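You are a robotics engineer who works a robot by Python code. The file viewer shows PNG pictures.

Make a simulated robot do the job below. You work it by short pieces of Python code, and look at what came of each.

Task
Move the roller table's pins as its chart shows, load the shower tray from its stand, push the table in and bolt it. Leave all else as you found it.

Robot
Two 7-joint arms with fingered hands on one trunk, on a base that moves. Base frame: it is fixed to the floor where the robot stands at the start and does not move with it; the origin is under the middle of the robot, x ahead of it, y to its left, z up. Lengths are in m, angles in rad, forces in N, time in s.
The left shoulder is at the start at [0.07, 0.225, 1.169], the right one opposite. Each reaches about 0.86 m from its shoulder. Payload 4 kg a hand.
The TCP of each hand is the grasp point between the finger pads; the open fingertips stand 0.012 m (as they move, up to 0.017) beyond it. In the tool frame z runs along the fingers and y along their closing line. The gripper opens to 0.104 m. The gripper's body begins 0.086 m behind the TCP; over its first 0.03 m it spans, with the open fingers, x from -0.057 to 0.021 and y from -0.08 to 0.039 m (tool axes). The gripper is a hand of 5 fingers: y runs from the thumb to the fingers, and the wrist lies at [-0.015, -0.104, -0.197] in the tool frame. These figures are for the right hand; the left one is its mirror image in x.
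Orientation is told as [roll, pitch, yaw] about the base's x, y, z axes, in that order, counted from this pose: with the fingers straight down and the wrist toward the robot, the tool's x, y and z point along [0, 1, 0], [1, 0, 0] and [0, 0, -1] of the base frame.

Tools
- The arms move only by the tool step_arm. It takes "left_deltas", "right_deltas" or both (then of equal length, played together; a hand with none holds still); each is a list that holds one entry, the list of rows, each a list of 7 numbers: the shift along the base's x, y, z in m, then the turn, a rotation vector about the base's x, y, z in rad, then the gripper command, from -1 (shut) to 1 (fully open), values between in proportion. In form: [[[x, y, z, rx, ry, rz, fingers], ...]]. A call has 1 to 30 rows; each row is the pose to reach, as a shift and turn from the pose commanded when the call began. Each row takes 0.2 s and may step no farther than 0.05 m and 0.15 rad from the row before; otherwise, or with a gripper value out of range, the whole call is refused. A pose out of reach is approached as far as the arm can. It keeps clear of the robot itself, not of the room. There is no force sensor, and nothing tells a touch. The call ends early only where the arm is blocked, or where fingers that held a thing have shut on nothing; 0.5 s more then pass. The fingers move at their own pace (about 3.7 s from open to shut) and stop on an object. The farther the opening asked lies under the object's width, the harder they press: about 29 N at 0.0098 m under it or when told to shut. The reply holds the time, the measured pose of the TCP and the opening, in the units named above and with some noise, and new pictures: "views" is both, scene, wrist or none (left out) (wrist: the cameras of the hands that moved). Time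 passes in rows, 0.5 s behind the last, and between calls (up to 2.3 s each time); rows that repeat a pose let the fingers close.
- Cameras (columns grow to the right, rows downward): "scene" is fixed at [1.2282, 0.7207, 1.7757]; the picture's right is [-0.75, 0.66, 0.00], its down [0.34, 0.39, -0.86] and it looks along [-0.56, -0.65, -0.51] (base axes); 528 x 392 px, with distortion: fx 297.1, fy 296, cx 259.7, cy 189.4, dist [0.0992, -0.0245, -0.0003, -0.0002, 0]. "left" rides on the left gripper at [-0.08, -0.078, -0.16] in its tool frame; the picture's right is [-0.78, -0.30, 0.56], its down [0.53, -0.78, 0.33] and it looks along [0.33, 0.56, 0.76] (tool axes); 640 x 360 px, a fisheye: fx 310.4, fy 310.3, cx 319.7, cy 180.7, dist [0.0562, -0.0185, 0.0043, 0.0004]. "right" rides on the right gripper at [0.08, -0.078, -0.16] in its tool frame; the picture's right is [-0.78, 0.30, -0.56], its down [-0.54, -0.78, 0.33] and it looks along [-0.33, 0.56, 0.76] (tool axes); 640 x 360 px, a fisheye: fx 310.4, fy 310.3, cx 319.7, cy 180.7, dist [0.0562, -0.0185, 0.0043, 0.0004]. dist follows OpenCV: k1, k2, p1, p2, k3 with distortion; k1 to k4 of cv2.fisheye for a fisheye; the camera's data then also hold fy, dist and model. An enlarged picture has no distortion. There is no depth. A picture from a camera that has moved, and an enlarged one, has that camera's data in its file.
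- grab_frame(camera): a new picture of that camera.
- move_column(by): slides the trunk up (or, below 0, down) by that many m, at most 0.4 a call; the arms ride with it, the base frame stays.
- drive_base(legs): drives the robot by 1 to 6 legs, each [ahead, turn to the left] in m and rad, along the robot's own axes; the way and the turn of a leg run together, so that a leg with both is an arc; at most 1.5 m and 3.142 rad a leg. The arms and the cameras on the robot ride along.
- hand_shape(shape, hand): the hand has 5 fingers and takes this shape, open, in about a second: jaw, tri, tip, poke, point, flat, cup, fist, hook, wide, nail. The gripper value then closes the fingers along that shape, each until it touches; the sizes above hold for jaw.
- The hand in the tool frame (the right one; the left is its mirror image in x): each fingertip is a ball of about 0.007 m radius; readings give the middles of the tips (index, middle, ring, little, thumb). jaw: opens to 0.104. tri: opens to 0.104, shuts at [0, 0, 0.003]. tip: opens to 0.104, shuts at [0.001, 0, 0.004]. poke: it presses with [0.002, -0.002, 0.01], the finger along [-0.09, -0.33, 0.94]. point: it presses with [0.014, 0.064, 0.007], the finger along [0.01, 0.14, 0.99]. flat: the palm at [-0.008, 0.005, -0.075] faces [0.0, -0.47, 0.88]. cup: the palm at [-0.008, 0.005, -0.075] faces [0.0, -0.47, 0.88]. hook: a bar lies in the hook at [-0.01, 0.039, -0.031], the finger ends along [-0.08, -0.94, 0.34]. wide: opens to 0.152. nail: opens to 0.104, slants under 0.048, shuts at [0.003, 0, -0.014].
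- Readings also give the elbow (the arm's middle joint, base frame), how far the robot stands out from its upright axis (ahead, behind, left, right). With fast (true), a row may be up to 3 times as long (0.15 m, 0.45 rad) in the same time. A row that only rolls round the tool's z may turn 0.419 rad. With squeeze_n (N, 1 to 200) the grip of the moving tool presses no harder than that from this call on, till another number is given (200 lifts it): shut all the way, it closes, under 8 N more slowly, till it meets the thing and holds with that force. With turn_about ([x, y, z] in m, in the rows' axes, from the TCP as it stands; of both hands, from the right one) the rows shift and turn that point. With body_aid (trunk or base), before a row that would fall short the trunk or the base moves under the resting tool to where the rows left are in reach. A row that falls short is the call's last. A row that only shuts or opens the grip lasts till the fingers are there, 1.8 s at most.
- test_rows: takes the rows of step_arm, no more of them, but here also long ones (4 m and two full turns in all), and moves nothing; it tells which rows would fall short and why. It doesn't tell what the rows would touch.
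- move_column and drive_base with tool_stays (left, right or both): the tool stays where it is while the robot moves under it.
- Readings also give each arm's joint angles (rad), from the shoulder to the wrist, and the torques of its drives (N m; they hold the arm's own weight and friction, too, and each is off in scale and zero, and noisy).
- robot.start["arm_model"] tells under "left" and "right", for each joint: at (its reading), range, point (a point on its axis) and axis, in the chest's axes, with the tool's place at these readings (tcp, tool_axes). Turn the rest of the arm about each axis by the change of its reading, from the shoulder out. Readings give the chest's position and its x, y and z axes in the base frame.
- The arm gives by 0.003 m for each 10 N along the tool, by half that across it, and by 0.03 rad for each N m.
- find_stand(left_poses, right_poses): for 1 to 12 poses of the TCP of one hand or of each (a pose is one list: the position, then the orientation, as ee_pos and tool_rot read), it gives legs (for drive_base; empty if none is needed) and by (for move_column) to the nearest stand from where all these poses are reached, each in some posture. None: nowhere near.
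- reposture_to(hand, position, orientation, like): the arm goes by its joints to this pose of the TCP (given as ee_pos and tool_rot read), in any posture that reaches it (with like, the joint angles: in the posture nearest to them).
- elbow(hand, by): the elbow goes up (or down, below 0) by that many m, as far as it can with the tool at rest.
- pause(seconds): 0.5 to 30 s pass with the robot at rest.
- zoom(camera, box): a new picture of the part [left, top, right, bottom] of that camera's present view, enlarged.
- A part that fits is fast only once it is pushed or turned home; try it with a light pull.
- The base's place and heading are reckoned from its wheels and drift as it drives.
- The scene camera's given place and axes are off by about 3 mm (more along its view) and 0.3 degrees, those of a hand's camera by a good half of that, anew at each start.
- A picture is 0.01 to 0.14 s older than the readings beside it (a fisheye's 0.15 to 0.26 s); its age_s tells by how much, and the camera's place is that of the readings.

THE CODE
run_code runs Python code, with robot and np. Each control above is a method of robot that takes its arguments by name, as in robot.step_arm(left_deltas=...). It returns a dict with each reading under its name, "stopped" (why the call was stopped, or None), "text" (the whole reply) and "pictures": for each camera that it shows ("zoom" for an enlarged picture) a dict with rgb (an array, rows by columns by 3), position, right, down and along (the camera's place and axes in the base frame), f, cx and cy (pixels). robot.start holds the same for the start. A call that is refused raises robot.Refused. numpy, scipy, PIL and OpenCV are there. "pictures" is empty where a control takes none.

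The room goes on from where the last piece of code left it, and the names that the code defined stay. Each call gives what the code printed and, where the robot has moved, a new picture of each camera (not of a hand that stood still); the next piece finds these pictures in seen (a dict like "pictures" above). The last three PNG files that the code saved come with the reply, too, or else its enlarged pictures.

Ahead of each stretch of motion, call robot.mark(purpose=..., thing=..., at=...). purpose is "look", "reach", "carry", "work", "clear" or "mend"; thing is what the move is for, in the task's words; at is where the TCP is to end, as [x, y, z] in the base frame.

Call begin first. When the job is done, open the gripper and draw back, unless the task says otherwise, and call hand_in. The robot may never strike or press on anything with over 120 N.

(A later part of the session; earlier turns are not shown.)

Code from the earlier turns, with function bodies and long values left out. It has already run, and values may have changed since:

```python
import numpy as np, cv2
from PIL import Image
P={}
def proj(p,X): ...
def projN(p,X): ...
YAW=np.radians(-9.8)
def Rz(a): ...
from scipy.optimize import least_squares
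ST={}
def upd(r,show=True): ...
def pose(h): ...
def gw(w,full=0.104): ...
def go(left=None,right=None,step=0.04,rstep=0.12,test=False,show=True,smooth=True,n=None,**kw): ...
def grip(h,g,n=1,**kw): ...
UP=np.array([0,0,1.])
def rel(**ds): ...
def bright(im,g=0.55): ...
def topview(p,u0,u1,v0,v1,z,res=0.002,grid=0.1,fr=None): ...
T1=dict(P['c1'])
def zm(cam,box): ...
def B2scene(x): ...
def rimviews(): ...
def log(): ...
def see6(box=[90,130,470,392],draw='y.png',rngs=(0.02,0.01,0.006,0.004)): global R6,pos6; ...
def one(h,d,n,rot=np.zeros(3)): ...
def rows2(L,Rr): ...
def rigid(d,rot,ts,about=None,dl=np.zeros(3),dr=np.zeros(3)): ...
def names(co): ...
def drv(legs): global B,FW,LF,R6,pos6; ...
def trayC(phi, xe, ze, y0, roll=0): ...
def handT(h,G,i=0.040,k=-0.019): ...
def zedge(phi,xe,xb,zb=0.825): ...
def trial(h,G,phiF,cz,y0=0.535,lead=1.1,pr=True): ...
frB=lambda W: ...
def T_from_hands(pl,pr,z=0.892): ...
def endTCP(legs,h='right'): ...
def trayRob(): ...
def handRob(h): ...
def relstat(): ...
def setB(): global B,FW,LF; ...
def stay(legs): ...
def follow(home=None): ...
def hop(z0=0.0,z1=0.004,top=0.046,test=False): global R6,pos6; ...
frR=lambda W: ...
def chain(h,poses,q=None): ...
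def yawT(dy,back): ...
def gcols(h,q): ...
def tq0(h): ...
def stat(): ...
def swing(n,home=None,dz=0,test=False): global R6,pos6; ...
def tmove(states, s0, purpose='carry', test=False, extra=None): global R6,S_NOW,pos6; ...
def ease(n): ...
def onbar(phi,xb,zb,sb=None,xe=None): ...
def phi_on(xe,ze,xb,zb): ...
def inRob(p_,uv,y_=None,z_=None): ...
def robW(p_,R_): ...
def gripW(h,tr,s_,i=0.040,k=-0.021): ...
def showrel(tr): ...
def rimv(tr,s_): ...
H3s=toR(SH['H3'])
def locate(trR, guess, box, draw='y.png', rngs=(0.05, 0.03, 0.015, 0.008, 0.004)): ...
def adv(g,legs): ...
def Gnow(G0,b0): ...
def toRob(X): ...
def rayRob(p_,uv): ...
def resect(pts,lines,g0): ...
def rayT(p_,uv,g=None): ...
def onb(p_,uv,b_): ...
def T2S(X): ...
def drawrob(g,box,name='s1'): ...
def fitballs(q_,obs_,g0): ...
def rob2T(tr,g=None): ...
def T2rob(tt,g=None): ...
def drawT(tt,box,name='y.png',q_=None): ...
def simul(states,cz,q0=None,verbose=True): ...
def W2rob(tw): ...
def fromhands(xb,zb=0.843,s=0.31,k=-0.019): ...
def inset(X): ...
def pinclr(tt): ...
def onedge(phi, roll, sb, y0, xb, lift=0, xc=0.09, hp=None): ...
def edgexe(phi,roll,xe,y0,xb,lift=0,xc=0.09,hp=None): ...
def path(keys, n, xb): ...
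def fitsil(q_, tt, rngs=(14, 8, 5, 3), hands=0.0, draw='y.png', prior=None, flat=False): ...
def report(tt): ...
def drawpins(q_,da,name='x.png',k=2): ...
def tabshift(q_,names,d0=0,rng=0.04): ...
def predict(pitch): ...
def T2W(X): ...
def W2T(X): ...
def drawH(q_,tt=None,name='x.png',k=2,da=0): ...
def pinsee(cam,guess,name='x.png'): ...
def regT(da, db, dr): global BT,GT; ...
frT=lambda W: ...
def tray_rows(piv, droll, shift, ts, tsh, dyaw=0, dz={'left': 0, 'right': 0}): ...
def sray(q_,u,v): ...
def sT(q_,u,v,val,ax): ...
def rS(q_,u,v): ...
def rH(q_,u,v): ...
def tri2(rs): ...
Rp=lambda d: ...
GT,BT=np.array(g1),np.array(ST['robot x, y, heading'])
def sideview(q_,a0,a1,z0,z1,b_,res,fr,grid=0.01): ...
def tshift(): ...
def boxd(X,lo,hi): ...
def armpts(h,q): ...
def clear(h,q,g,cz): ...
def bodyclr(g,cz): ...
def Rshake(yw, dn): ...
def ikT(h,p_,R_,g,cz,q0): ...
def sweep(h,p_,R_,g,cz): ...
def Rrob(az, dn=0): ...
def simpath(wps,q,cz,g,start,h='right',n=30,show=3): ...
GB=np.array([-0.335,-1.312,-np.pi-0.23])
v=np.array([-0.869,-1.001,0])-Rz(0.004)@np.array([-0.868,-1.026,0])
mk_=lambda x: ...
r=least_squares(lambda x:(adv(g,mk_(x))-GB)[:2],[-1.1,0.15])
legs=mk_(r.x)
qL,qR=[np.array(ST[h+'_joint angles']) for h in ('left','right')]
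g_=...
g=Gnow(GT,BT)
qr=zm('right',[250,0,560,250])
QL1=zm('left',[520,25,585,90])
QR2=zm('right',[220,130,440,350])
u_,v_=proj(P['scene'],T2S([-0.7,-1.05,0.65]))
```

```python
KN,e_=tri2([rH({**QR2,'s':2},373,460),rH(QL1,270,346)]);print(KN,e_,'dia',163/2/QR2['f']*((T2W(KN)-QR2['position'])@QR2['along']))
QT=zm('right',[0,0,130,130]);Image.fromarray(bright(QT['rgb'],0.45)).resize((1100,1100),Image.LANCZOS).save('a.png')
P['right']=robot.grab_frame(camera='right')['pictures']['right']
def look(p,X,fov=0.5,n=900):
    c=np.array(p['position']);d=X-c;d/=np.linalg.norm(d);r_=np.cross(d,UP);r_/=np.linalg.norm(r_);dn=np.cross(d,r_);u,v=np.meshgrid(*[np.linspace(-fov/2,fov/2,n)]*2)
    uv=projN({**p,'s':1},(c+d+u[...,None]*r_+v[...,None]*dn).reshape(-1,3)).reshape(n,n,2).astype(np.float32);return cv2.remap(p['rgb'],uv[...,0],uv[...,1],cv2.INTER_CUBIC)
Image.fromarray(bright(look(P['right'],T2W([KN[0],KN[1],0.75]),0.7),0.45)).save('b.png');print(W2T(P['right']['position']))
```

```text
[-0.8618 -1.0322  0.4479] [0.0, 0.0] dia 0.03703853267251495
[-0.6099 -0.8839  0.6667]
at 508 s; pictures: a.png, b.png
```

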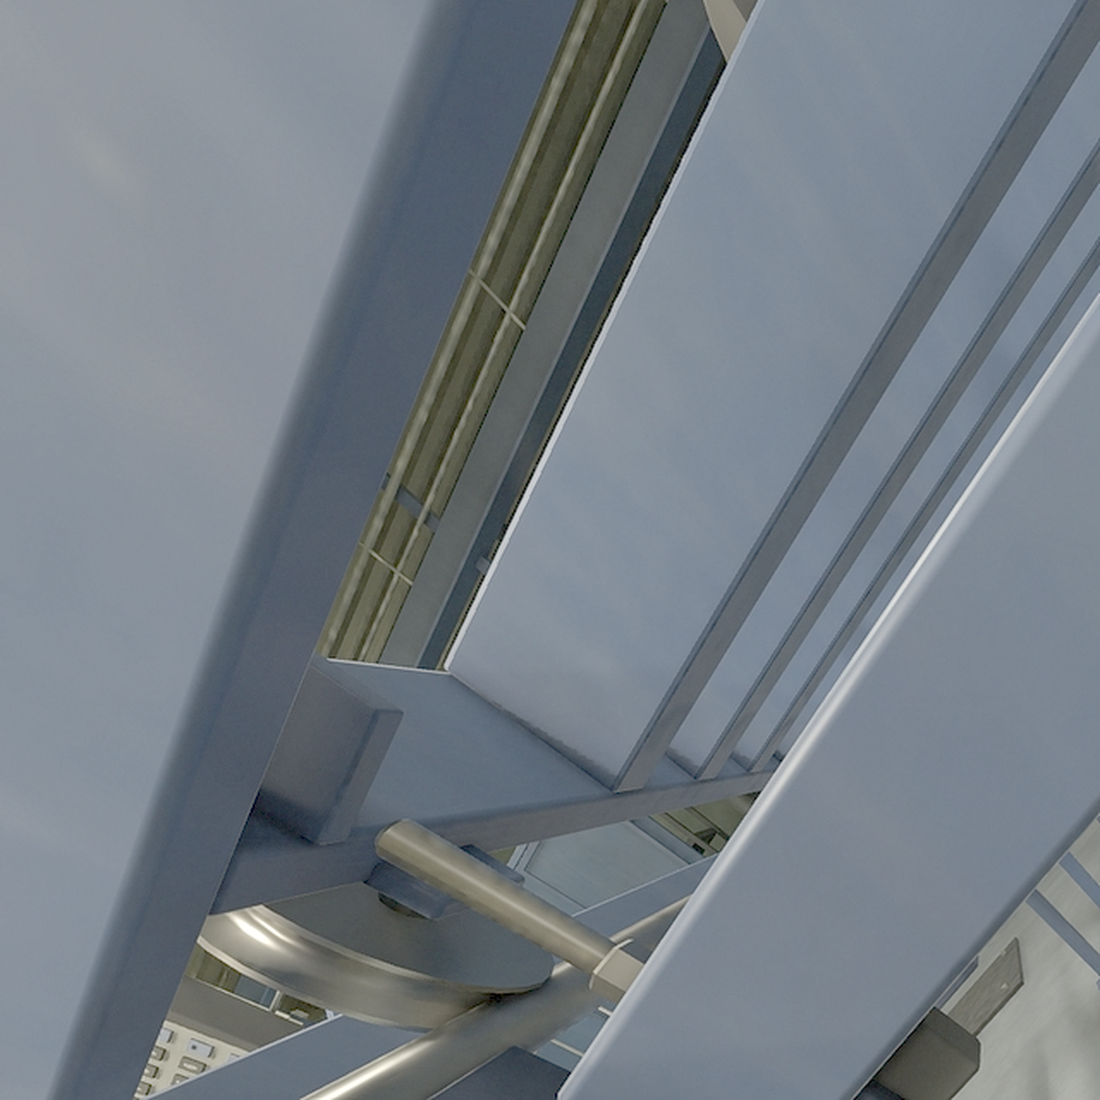

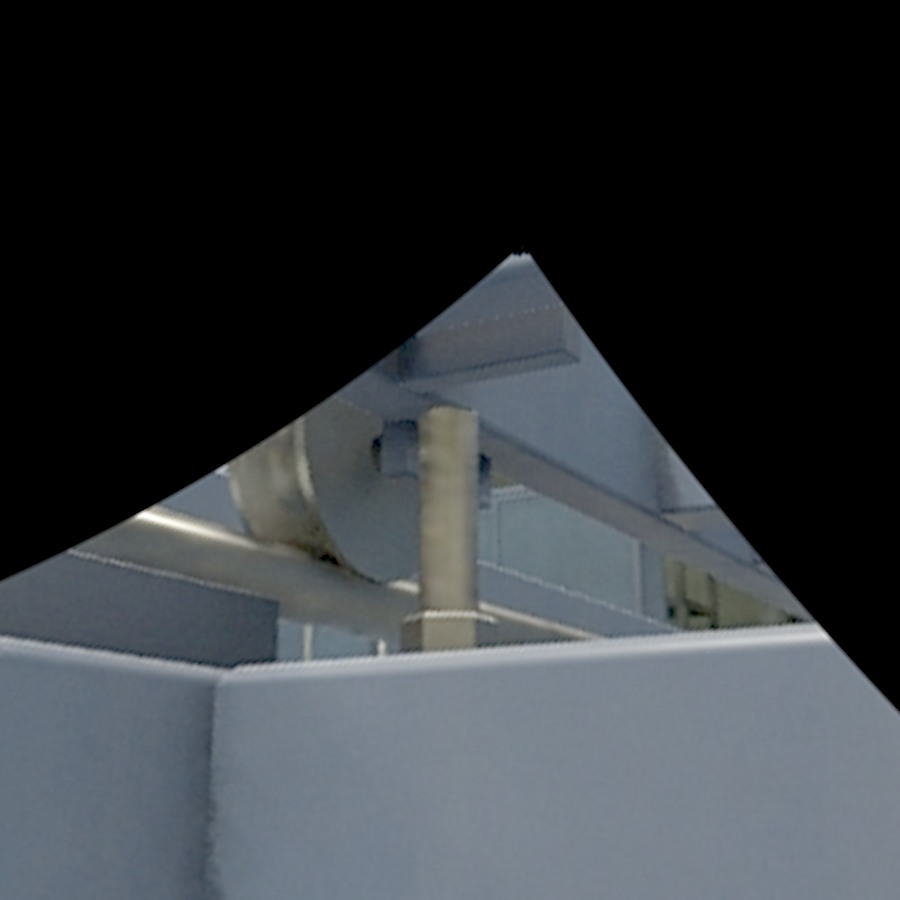

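```python
q2_={**QT,'s':1100/640}
def hT(q,u,v,val,ax): o,d=rH(q,u,v);return o+d*(val-o[ax])/d[ax]
for zb in (0.773,):
    print('front bottom edge',hT(q2_,240,640,zb,2),'inner',hT(q2_,210,915,zb,2),hT(q2_,318,655,zb,2),'tab root',hT(q2_,318,842,zb,2),hT(q2_,347,840,zb,2),'tab tip',hT(q2_,378,711,zb,2),hT(q2_,402,712,zb,2),'row1',hT(q2_,614,792,zb,2))
print('rod top',hT(q2_,390,838,KN[0],0),'nut',hT(q2_,612,968,KN[0],0))
o,d=rH(P['right'],163,149);print('guide bottom',o+d*(KN[0]-o[0])/d[0])
```

```text
front bottom edge [-0.8272 -0.9898  0.773 ] inner [-0.8458 -1.0732  0.773 ] [-0.8464 -0.9912  0.773 ] tab root [-0.8709 -1.0524  0.773 ] [-0.8815 -1.0536  0.773 ] tab tip [-0.8712 -1.0063  0.773 ] [-0.8798 -1.0063  0.773 ] row1 [-1.0468 -1.0515  0.773 ]
rod top [-0.8618 -1.0336  0.7591] nut [-0.8618 -1.0339  0.7083]
guide bottom [-0.8618 -1.0376  0.6019]
at 508 s; pictures: none, as the robot has not moved
```

```python
Rh=pose('right')[1];KW=T2W(KN);tg=KW+Rh@np.array([-0.002,0,0.003])
robot.mark(purpose="reach",thing="bolt's knob",at=[float(x) for x in tg])
go(right=[(tg-Rh[:,2]*0.04-Rh[:,1]*0.006,Rh,None),(tg,Rh,None)],step=0.022);log();stat()
def knobrel():
    p_,R_=pose('right');return R_.T@(KW-p_)
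print(knobrel(),clear('right',np.array(ST['right_joint angles']),Gnow(GT,BT),0.96))
q_=zm('right',[220,130,440,350]);im=np.array(Image.fromarray(bright(q_['rgb'],0.5)).resize((1280,1280),Image.LANCZOS));u_,v_=projN(q_,KW[None])[0];cv2.circle(im,(int(2*u_),int(2*v_)),int(2*0.0185*q_['f']/((KW-q_['position'])@q_['along'])),(255,0,0),1);Image.fromarray(im).resize((900,900),Image.LANCZOS).save('a.png')
u_,v_=proj(P['scene'],T2S([-0.83,-1.03,0.63]));BOXB=[u_-27,v_-20,u_+27,v_+20];Image.fromarray(bright(zm('scene',BOXB)['rgb'],0.5)).resize((1056,786),Image.LANCZOS).save('c.png')
```

```text
t 509.9 stopped None base [-1.7889, -2.6105, 2.778] chest [-1.7915, -2.6088, 0.9607]
left [-2.1439, -2.7438, 0.4817] [0.001, -0.084, 2.784] w 0.1009 elbow [-1.9915, -3.0792, 0.8024] q [-0.391, 1.08, -0.766, 2.265, -0.436, -0.963, 1.466] tq [0.95, 4.72, 2.85, 4.81, -0.68, 0.37, 0.1]
right [-2.2703, -2.257, 0.4434] [1.264, 0.163, 2.375] w 0.0675 elbow [-1.831, -2.1717, 0.7078] q [0.415, 0.602, -1.108, 1.063, 0.696, 0.323, 1.644] tq [9.59, 7.0, 3.22, 3.55, 0.12, 1.28, -0.17]
tilt (0.0001, -0.0001) col [-0.456, 0.484] hands in chest [array([ 0.2819,  0.2511, -0.479 ]), array([ 0.5724, -0.1595, -0.5173])]
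wrench [array([ 2.9, -1.6, -2. , -0.1,  0.6, -0.3]), array([ 2. ,  2.3, -3.6, -0.1, -0.8, -0.8])]
[ 0.0033 -0.0001 -0.0046] (0.071, 'cam', 'cross')
at 510 s; pictures: scene, right, a.png, c.png
```

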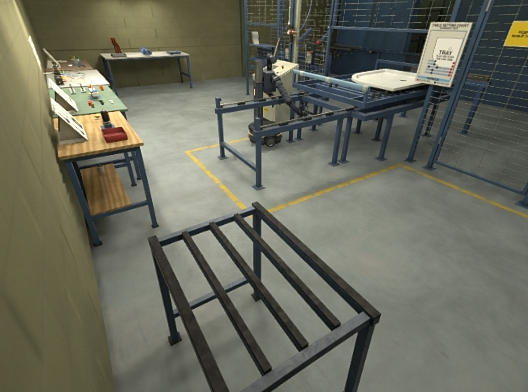

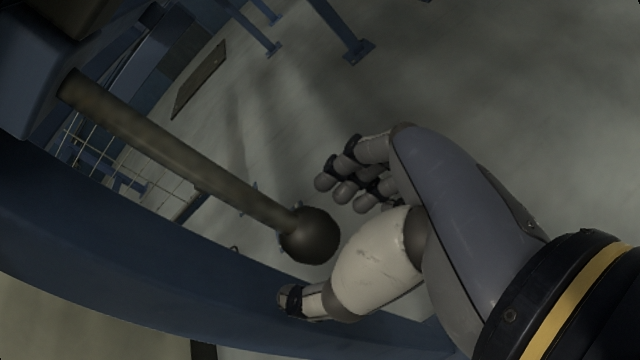

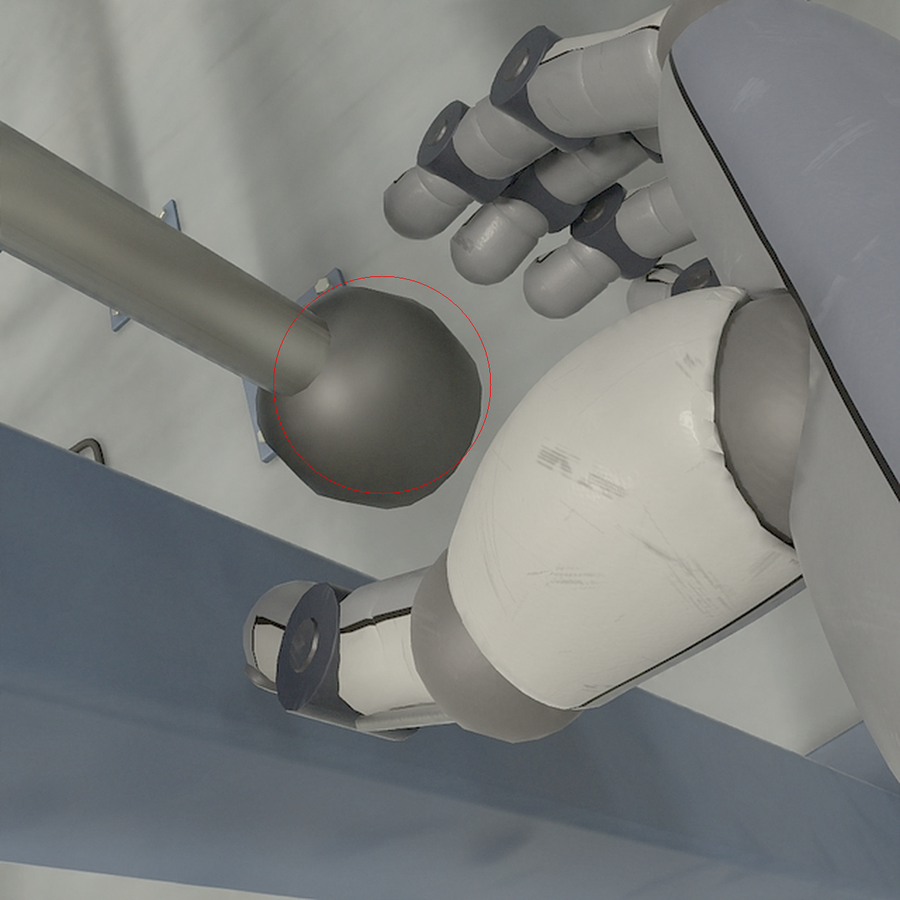

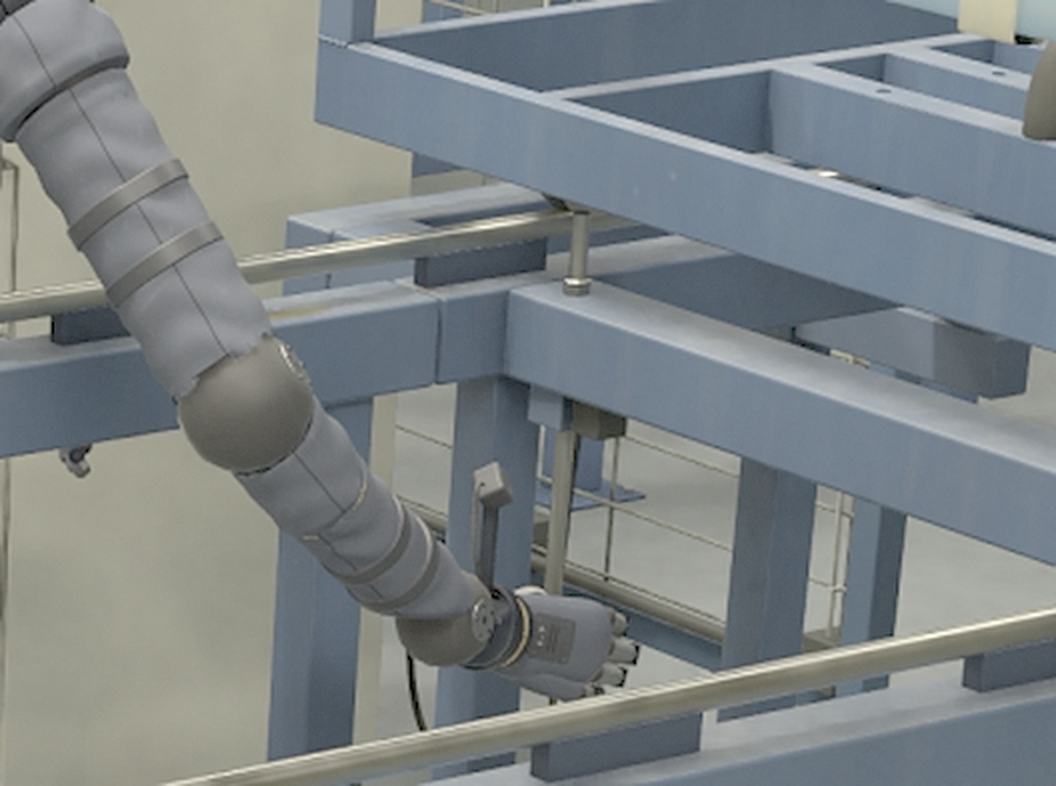

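```python
rel(right=(Rh@np.array([0,-0.002,0.001]),1,-1));log();stat();print(ST['right_fingertips'])
p0_=pose('right')[0];PB0=p0_.copy()
robot.mark(purpose="work",thing="table's bolt",at=[float(x) for x in p0_+UP*0.032])
upd(robot.step_arm(right_deltas=[[[0,0,float(0.032*t),0,0,0,-1] for t in ease(10)]]));log();stat();print('moved',pose('right')[0]-p0_,ST['right_fingertips'])
Image.fromarray(bright(zm('scene',BOXB)['rgb'],0.5)).resize((1056,786),Image.LANCZOS).save('c.png')
```

```text
t 510.6 stopped None base [-1.7889, -2.6105, 2.778] chest [-1.7916, -2.6088, 0.9607]
left [-2.1439, -2.7438, 0.4817] [0.001, -0.084, 2.784] w 0.1009 elbow [-1.9915, -3.0792, 0.8024] q [-0.391, 1.08, -0.766, 2.265, -0.436, -0.963, 1.466] tq [0.97, 4.79, 2.8, 4.89, -0.68, 0.3, 0.11]
right [-2.2689, -2.2585, 0.443] [1.263, 0.162, 2.377] w 0.0554 elbow [-1.8311, -2.1721, 0.7058] q [0.407, 0.6, -1.098, 1.072, 0.698, 0.316, 1.634] tq [10.12, 7.44, 3.02, 4.01, 0.03, 1.47, -0.1]
tilt (0.0001, -0.0001) col [-0.456, 0.484] hands in chest [array([ 0.2818,  0.251 , -0.479 ]), array([ 0.5705, -0.1586, -0.5177])]
wrench [array([ 2.5, -1.5, -1.4, -0.1,  0.6, -0.2]), array([ 0.9,  1.4, -1.6, -0.1, -0.5, -0.5])]
[[0.0063, 0.0336, 0.0041], [-0.0109, 0.0326, 0.0032], [-0.0272, 0.0345, 0.0006], [-0.0418, 0.035, -0.012], [0.0005, -0.0368, 0.0035]]
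t 512.7 stopped None base [-1.7889, -2.6105, 2.778] chest [-1.7928, -2.6073, 0.9621]
left [-2.1444, -2.743, 0.481] [0.001, -0.082, 2.784] w 0.1009 elbow [-1.9915, -3.0792, 0.8024] q [-0.391, 1.082, -0.766, 2.265, -0.436, -0.963, 1.466] tq [0.97, 4.43, 2.74, 4.7, -0.66, 0.28, 0.09]
right [-2.2716, -2.263, 0.4727] [1.261, 0.165, 2.377] w 0.0186 elbow [-1.8117, -2.161, 0.7076] q [0.365, 0.646, -1.007, 1.22, 0.721, 0.208, 1.573] tq [11.68, 13.98, 6.38, 5.33, 0.56, 3.11, 0.3]
tilt (0.0015, -0.0002) col [-0.456, 0.484] hands in chest [array([ 0.2816,  0.2514, -0.4806]), array([ 0.5703, -0.1526, -0.4885])]
wrench [array([ 3.1, -2.3, -2.6,  0.1,  0.6, -0.1]), array([-9.1, -9.8, 11.8, -0.2, -0.2, -0.4])]
moved [-0.0027 -0.0045  0.0297] [[0.008, 0.0134, 0.0038], [-0.0125, 0.0212, 0.005], [-0.0285, 0.0153, 0.0004], [-0.0423, 0.0122, -0.0117], [-0.0016, -0.0168, 0.0031]]
at 513 s; pictures: scene, right, c.png
```

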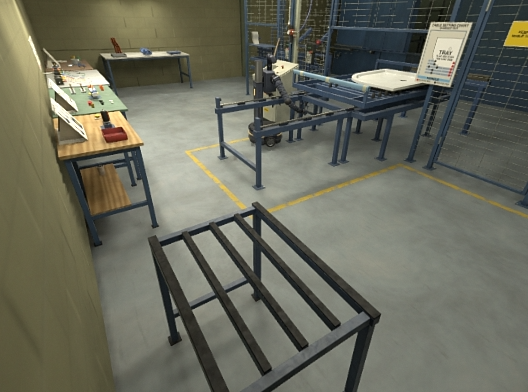

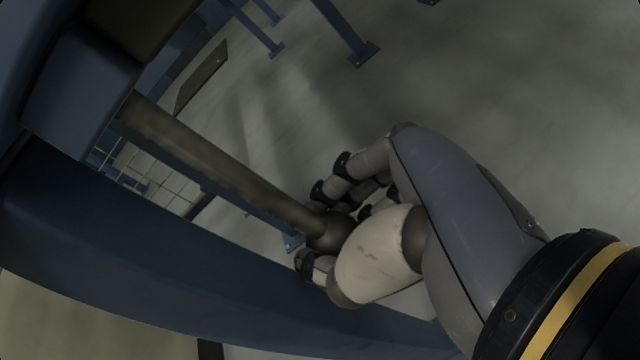

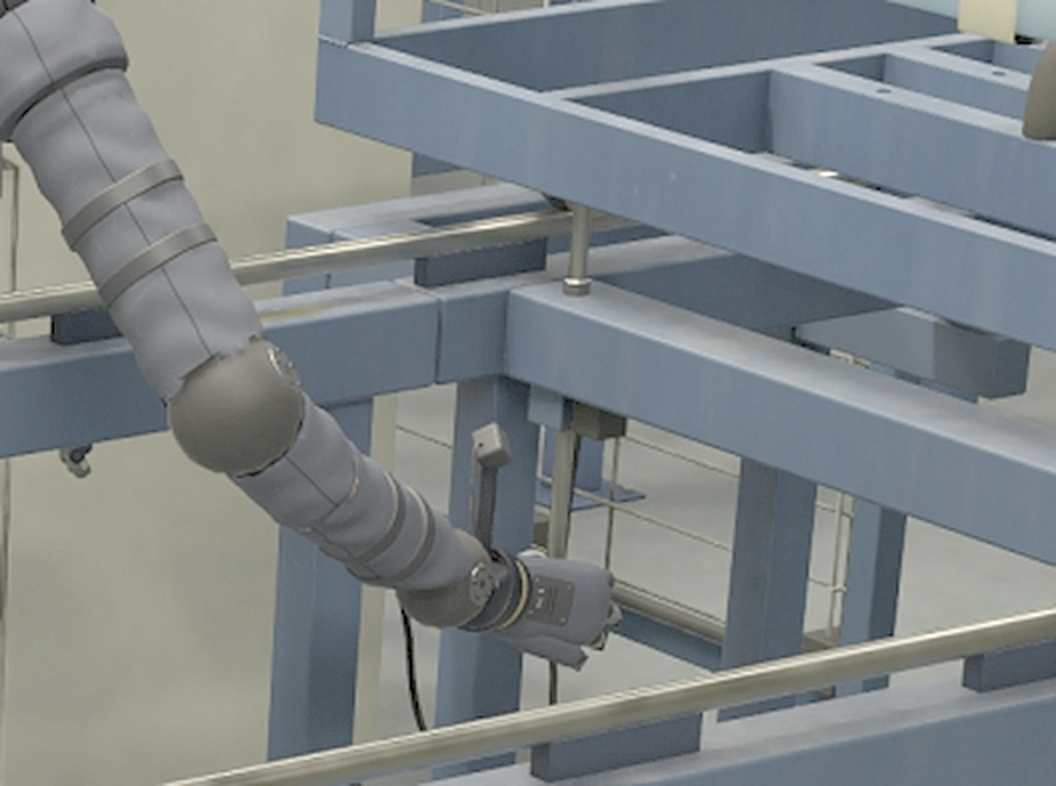

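```python
q0_=q_;print(tri2([rH({**QR2,'s':2},373,460),rH(QL1,270,346),rH({**q0_,'s':900/640},370,398)]))
o,d=rH({**q0_,'s':900/640},370,398);KN1=o+d*((KN-o)@d);print(KN1)
def knobview(dzs,name='a.png'):
    q_=zm('right',[250,160,400,310]);im=np.array(Image.fromarray(bright(q_['rgb'],0.5)).resize((1280,1280),Image.LANCZOS))
    for dz,col in zip(dzs,[(255,0,0),(0,255,0),(0,0,255)]):
        X=T2W(KN1+[0,0,dz]);u_,v_=projN(q_,X[None])[0];cv2.circle(im,(int(2*u_),int(2*v_)),int(2*0.019*q_['f']/((X-q_['position'])@q_['along'])),col,1);print(dz,pose('right')[1].T@(X-pose('right')[0]))
    Image.fromarray(im).save(name);return q_
qa=knobview([0.01,0.02])
```

```text
(array([-0.8609, -1.0332,  0.4488]), [0.0015, 0.0003, 0.0016])
[-0.8608 -1.035   0.4485]
0.01 [-0.0153  0.0037 -0.0024]
0.02 [-0.0059  0.0021 -0.0054]
at 513 s; pictures: a.png
```

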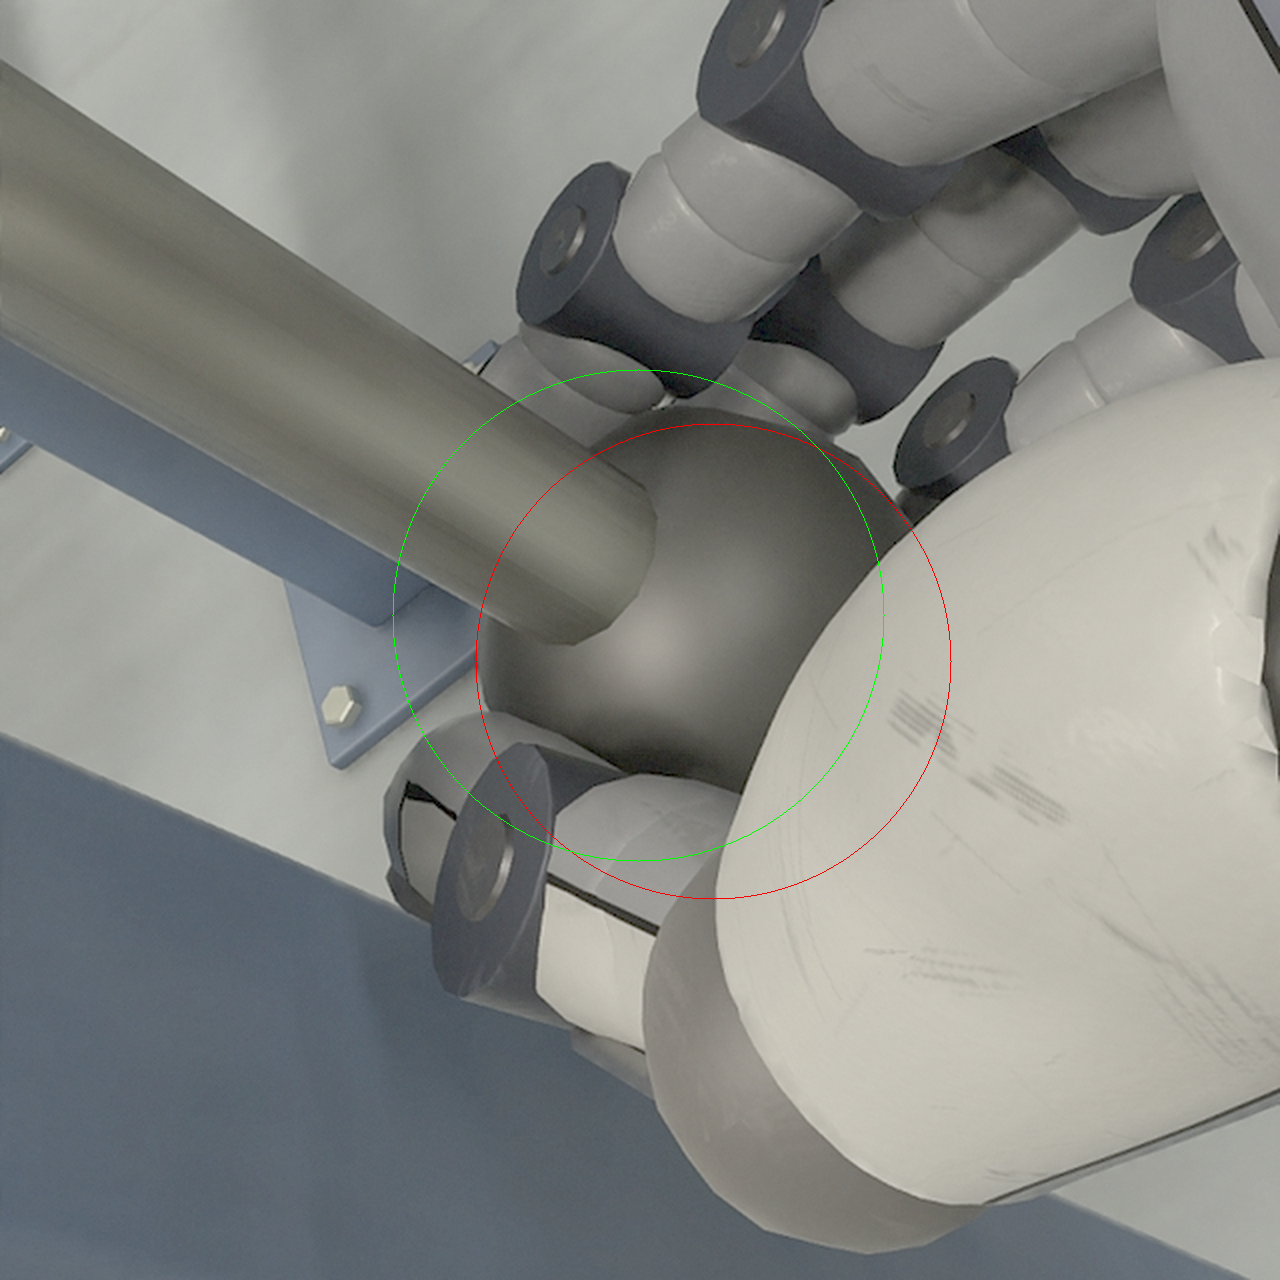

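```python
KW=T2W(KN1+[0,0,0.010]);tg=KW+Rh@np.array([-0.005,0.000,0.002])
robot.mark(purpose="mend",thing="bolt's knob",at=[float(x) for x in tg])
grip('right',gw(0.052));p_=pose('right')[0]
rel(right=(tg-p_,3));print(knobrel());qa=knobview([0.0,0.01])
```

```text
t 514.1 stopped None base [-1.7889, -2.6105, 2.778] chest [-1.7915, -2.6078, 0.961]
left [-2.144, -2.7429, 0.4811] [-0.001, -0.084, 2.784] w 0.1009 elbow [-1.9915, -3.0792, 0.8024] q [-0.391, 1.08, -0.766, 2.264, -0.438, -0.963, 1.466] tq [0.96, 5.0, 2.86, 4.95, -0.68, 0.29, 0.11]
right [-2.2686, -2.2582, 0.477] [1.262, 0.163, 2.376] w 0.052 elbow [-1.8106, -2.1582, 0.7133] q [0.368, 0.66, -1.011, 1.229, 0.724, 0.208, 1.581] tq [9.59, 8.35, 3.49, 4.38, 0.0, 1.39, -0.14]
t 515.1 stopped None base [-1.7889, -2.6105, 2.778] chest [-1.7916, -2.6078, 0.961]
left [-2.144, -2.743, 0.4812] [0.001, -0.084, 2.784] w 0.1009 elbow [-1.9915, -3.0792, 0.8024] q [-0.391, 1.08, -0.766, 2.264, -0.438, -0.963, 1.466] tq [0.99, 4.92, 2.92, 4.91, -0.67, 0.34, 0.09]
right [-2.2674, -2.257, 0.4519] [1.265, 0.162, 2.376] w 0.052 elbow [-1.8251, -2.1661, 0.7058] q [0.4, 0.618, -1.082, 1.11, 0.705, 0.293, 1.623] tq [9.56, 8.16, 3.48, 4.08, -0.02, 1.37, -0.18]
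[ 0.0063 -0.0008 -0.0017]
0.0 [-0.0031  0.0008  0.0013]
0.01 [ 0.0063 -0.0008 -0.0017]
at 515 s; pictures: scene, right, a.png
```

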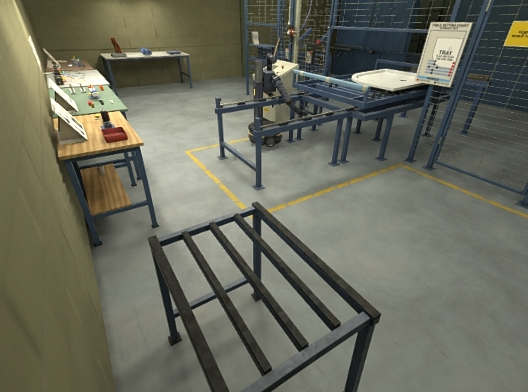

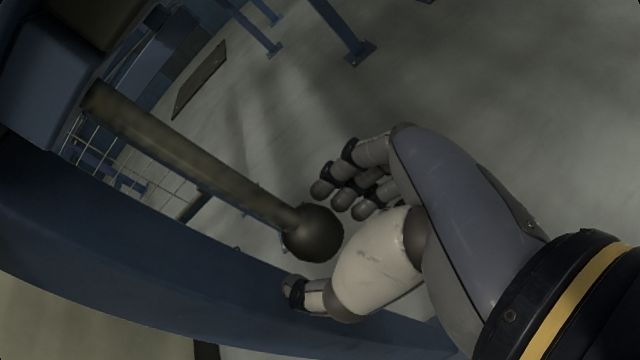

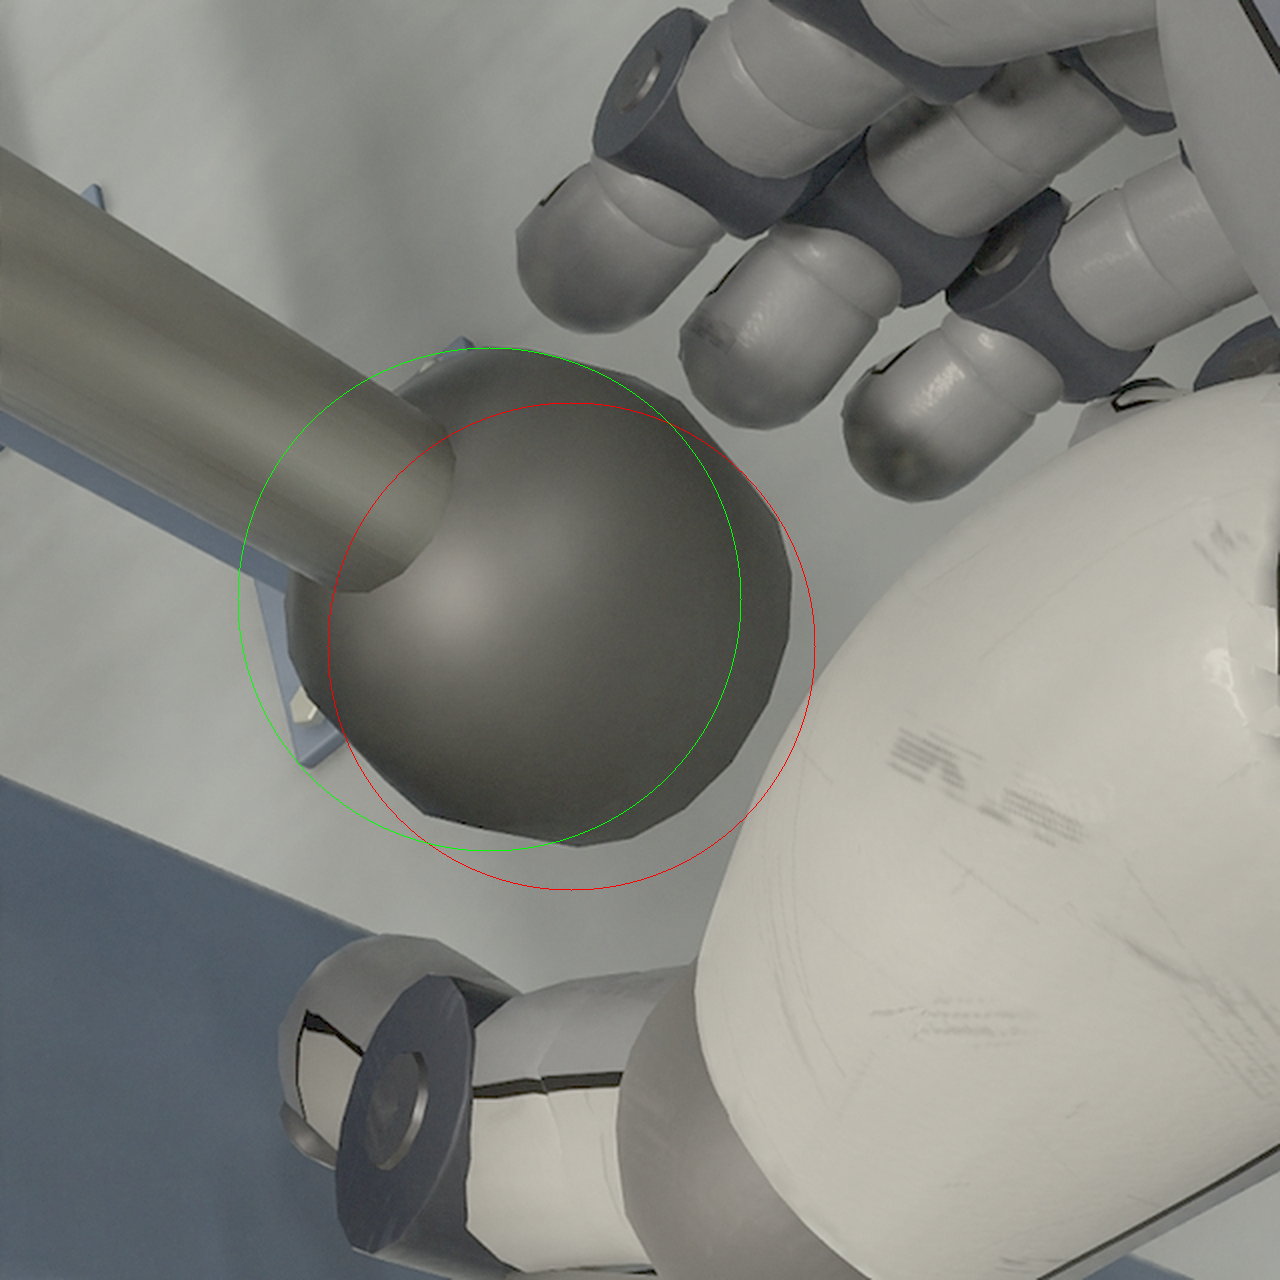

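```python
grip('right',-1);stat();print(ST['right_fingertips'])
p0_=pose('right')[0];PB1=p0_.copy()
robot.mark(purpose="work",thing="table's bolt",at=[float(x) for x in p0_+UP*0.028])
upd(robot.step_arm(right_deltas=[[[0,0,float(0.028*t),0,0,0,-1] for t in ease(9)]]));log();stat();print('moved',pose('right')[0]-p0_,ST['right_fingertips'])
qa=knobview([0.014,0.024,0.034]);print(tshift())
```

```text
t 517.6 stopped None base [-1.7889, -2.6105, 2.778] chest [-1.7914, -2.608, 0.961]
left [-2.1449, -2.7435, 0.4812] [-0.001, -0.084, 2.784] w 0.1009 elbow [-1.9915, -3.0792, 0.8024] q [-0.391, 1.08, -0.766, 2.265, -0.436, -0.963, 1.466] tq [0.91, 4.95, 2.88, 4.93, -0.67, 0.3, 0.1]
right [-2.267, -2.2622, 0.4503] [1.263, 0.167, 2.379] w 0.0108 elbow [-1.825, -2.1673, 0.7071] q [0.394, 0.614, -1.079, 1.115, 0.707, 0.286, 1.618] tq [13.24, 12.9, 6.08, 2.75, 0.74, 1.96, 0.0]
tilt (-0.0, -0.0002) col [-0.456, 0.484] hands in chest [array([ 0.2827,  0.2519, -0.4797]), array([ 0.5672, -0.1551, -0.5107])]
wrench [array([ 2.4, -1.1, -1. , -0.1,  0.7, -0.3]), array([ 1.3, -6.4,  4.2, -0.4, -0.3, -0.5])]
[[0.0085, 0.0171, 0.0042], [-0.011, -0.0016, 0.0001], [-0.0273, 0.0072, -0.0003], [-0.0419, 0.0084, -0.0124], [0.0008, -0.0161, 0.0018]]
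t 519.9 stopped None base [-1.7891, -2.6104, 2.778] chest [-1.7949, -2.6066, 0.9619]
left [-2.1473, -2.7434, 0.4815] [0.0, -0.081, 2.782] w 0.1009 elbow [-1.9915, -3.0792, 0.8024] q [-0.391, 1.082, -0.764, 2.267, -0.436, -0.963, 1.466] tq [0.84, 5.09, 2.94, 5.2, -0.57, 0.2, 0.05]
right [-2.2674, -2.2607, 0.4637] [1.242, 0.188, 2.376] w 0.008 elbow [-1.8082, -2.1584, 0.7106] q [0.365, 0.66, -1.018, 1.23, 0.728, 0.187, 1.583] tq [19.07, 12.41, 9.96, 11.08, 0.74, 7.0, 0.59]
tilt (0.0041, 0.0006) col [-0.456, 0.484] hands in chest [array([ 0.2832,  0.2523, -0.4794]), array([ 0.5664, -0.1566, -0.4958])]
wrench [array([ 2. , -0.8,  0.6, -0.1,  0.9, -0.3]), array([-11.7,  -9.1,  27.3,   0.1,  -0.9,  -0.1])]
moved [-0.0004  0.0015  0.0134] [[0.0102, 0.0137, 0.0047], [-0.0096, 0.0022, 0.003], [-0.0275, 0.0047, 0.0003], [-0.0419, 0.0084, -0.0124], [-0.0033, -0.0061, -0.0011]]
0.014 [-0.0014  0.003  -0.002 ]
0.024 [ 0.0079  0.0012 -0.0052]
0.034 [ 0.0172 -0.0007 -0.0084]
{'H1': (-1.2798, 0.88), 'H2': (-1.2817, 0.9), 'H3': (-1.2832, 0.95)}
at 520 s; pictures: scene, right, a.png
```

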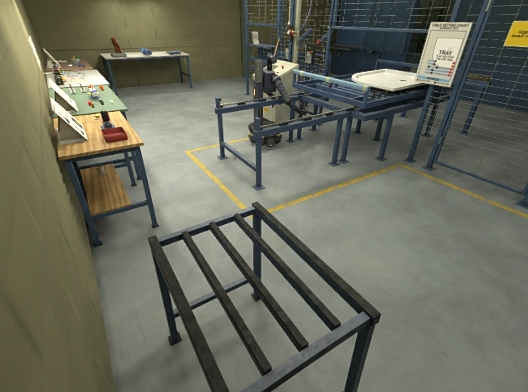

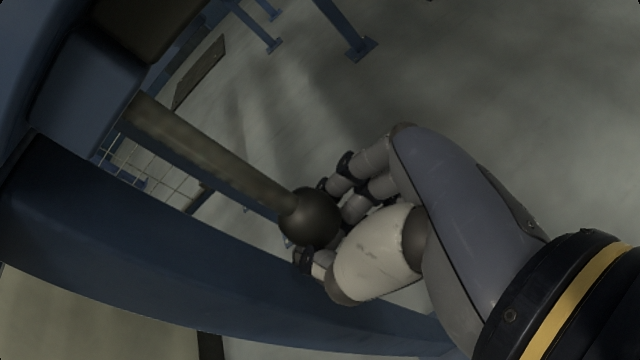

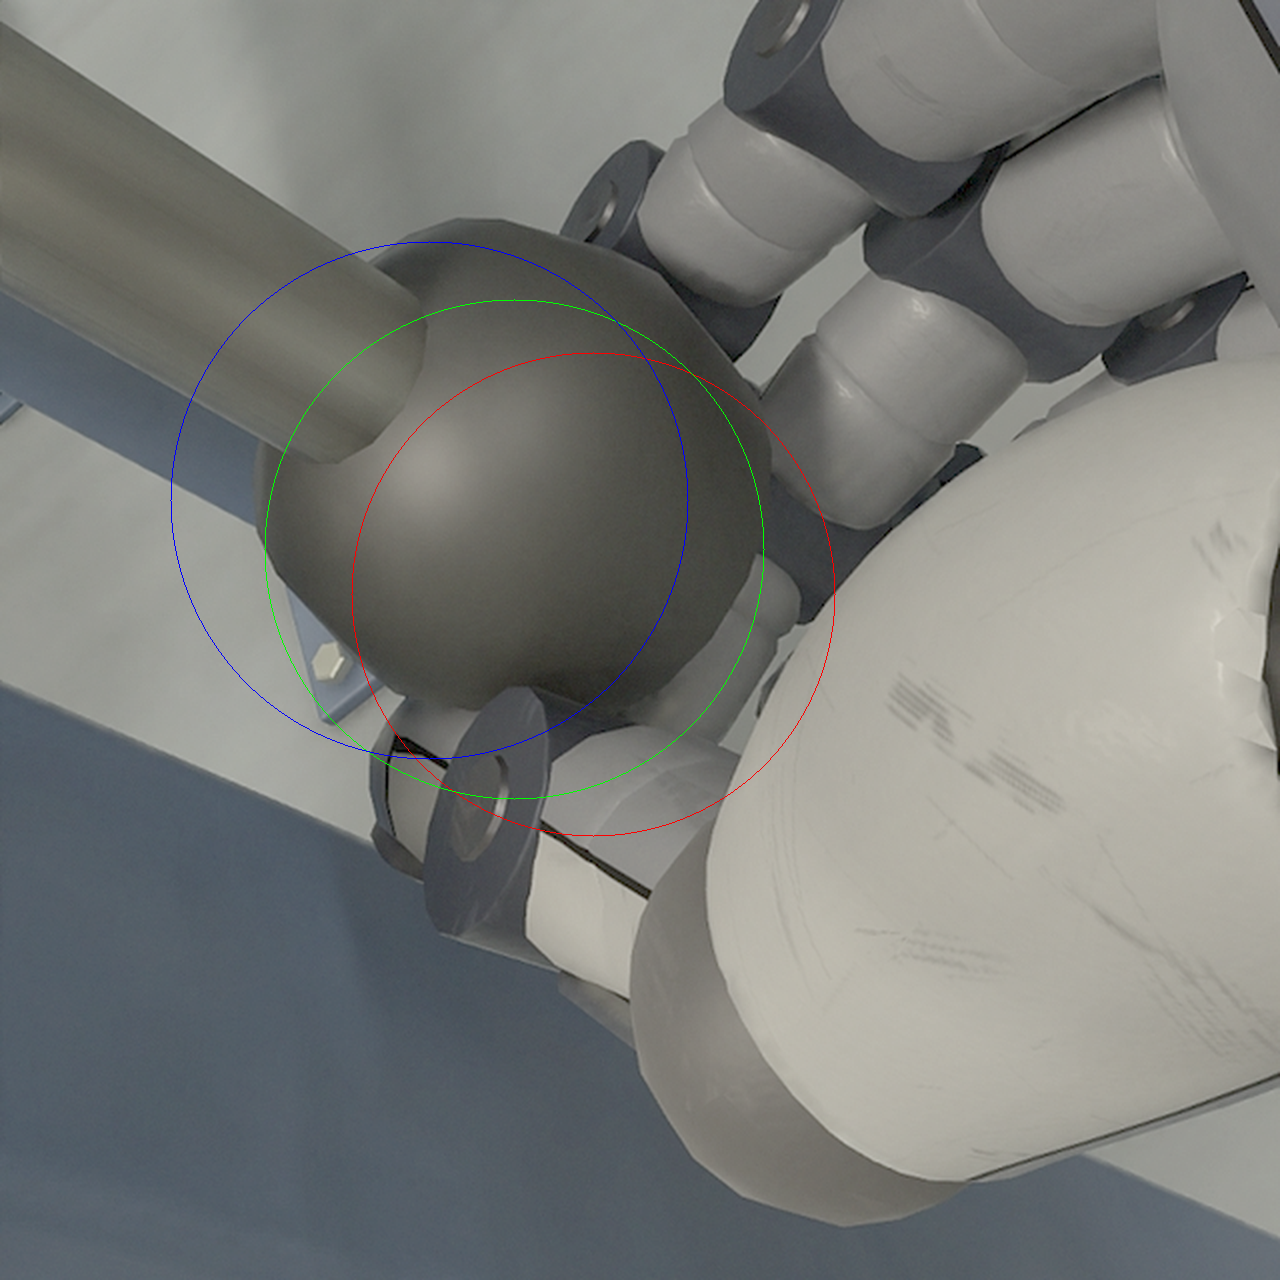

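```python
def boltpics(name):
    qs_=zm('scene',[BOXB[0]+12,BOXB[1]+17,BOXB[2]-10,BOXB[3]]);qh_=zm('right',[60,40,380,300])
    Image.fromarray(np.hstack([cv2.resize(bright(qs_['rgb'],0.5),(1075,800),interpolation=cv2.INTER_CUBIC),cv2.resize(bright(qh_['rgb'],0.5),(800,800),interpolation=cv2.INTER_CUBIC)])).save(name);return qs_,qh_
BP1=boltpics('b.png')
p0_=pose('right')[0]
robot.mark(purpose="work",thing="table's bolt",at=[float(x) for x in p0_+UP*0.009])
upd(robot.step_arm(right_deltas=[[[*map(float,(UP*0.009+Rh[:,1]*0.003)*t),0,0,0,-1] for t in ease(4)]]));log();stat();print('moved',pose('right')[0]-p0_,ST['right_fingertips'])
BP2=boltpics('c.png')
```

```text
t 521.0 stopped None base [-1.7889, -2.6105, 2.778] chest [-1.7948, -2.6064, 0.9621]
left [-2.1471, -2.7432, 0.4818] [0.0, -0.081, 2.782] w 0.1009 elbow [-1.9915, -3.0792, 0.8024] q [-0.391, 1.082, -0.764, 2.267, -0.436, -0.963, 1.466] tq [0.93, 5.05, 2.84, 4.81, -0.69, 0.3, 0.1]
right [-2.2639, -2.2596, 0.4683] [1.238, 0.19, 2.379] w 0.0 elbow [-1.8062, -2.1545, 0.714] q [0.36, 0.672, -1.009, 1.253, 0.731, 0.169, 1.578] tq [26.32, 10.11, 14.04, 16.01, 1.32, 10.25, 1.24]
tilt (0.0042, 0.0009) col [-0.456, 0.484] hands in chest [array([ 0.283 ,  0.2523, -0.4793]), array([ 0.5636, -0.1587, -0.4913])]
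wrench [array([ 2.4, -0.9, -1.3, -0.2,  0.6, -0.3]), array([-9.9, -7.2, 38.6,  0.7, -1.3, -0. ])]
moved [0.0035 0.0011 0.0046] [[0.0041, 0.0122, 0.0049], [-0.0099, 0.0041, 0.0047], [-0.0271, -0.0001, -0.0001], [-0.0421, 0.002, -0.0117], [-0.0066, -0.0019, -0.0011]]
at 521 s; pictures: scene, right, b.png, c.png
```

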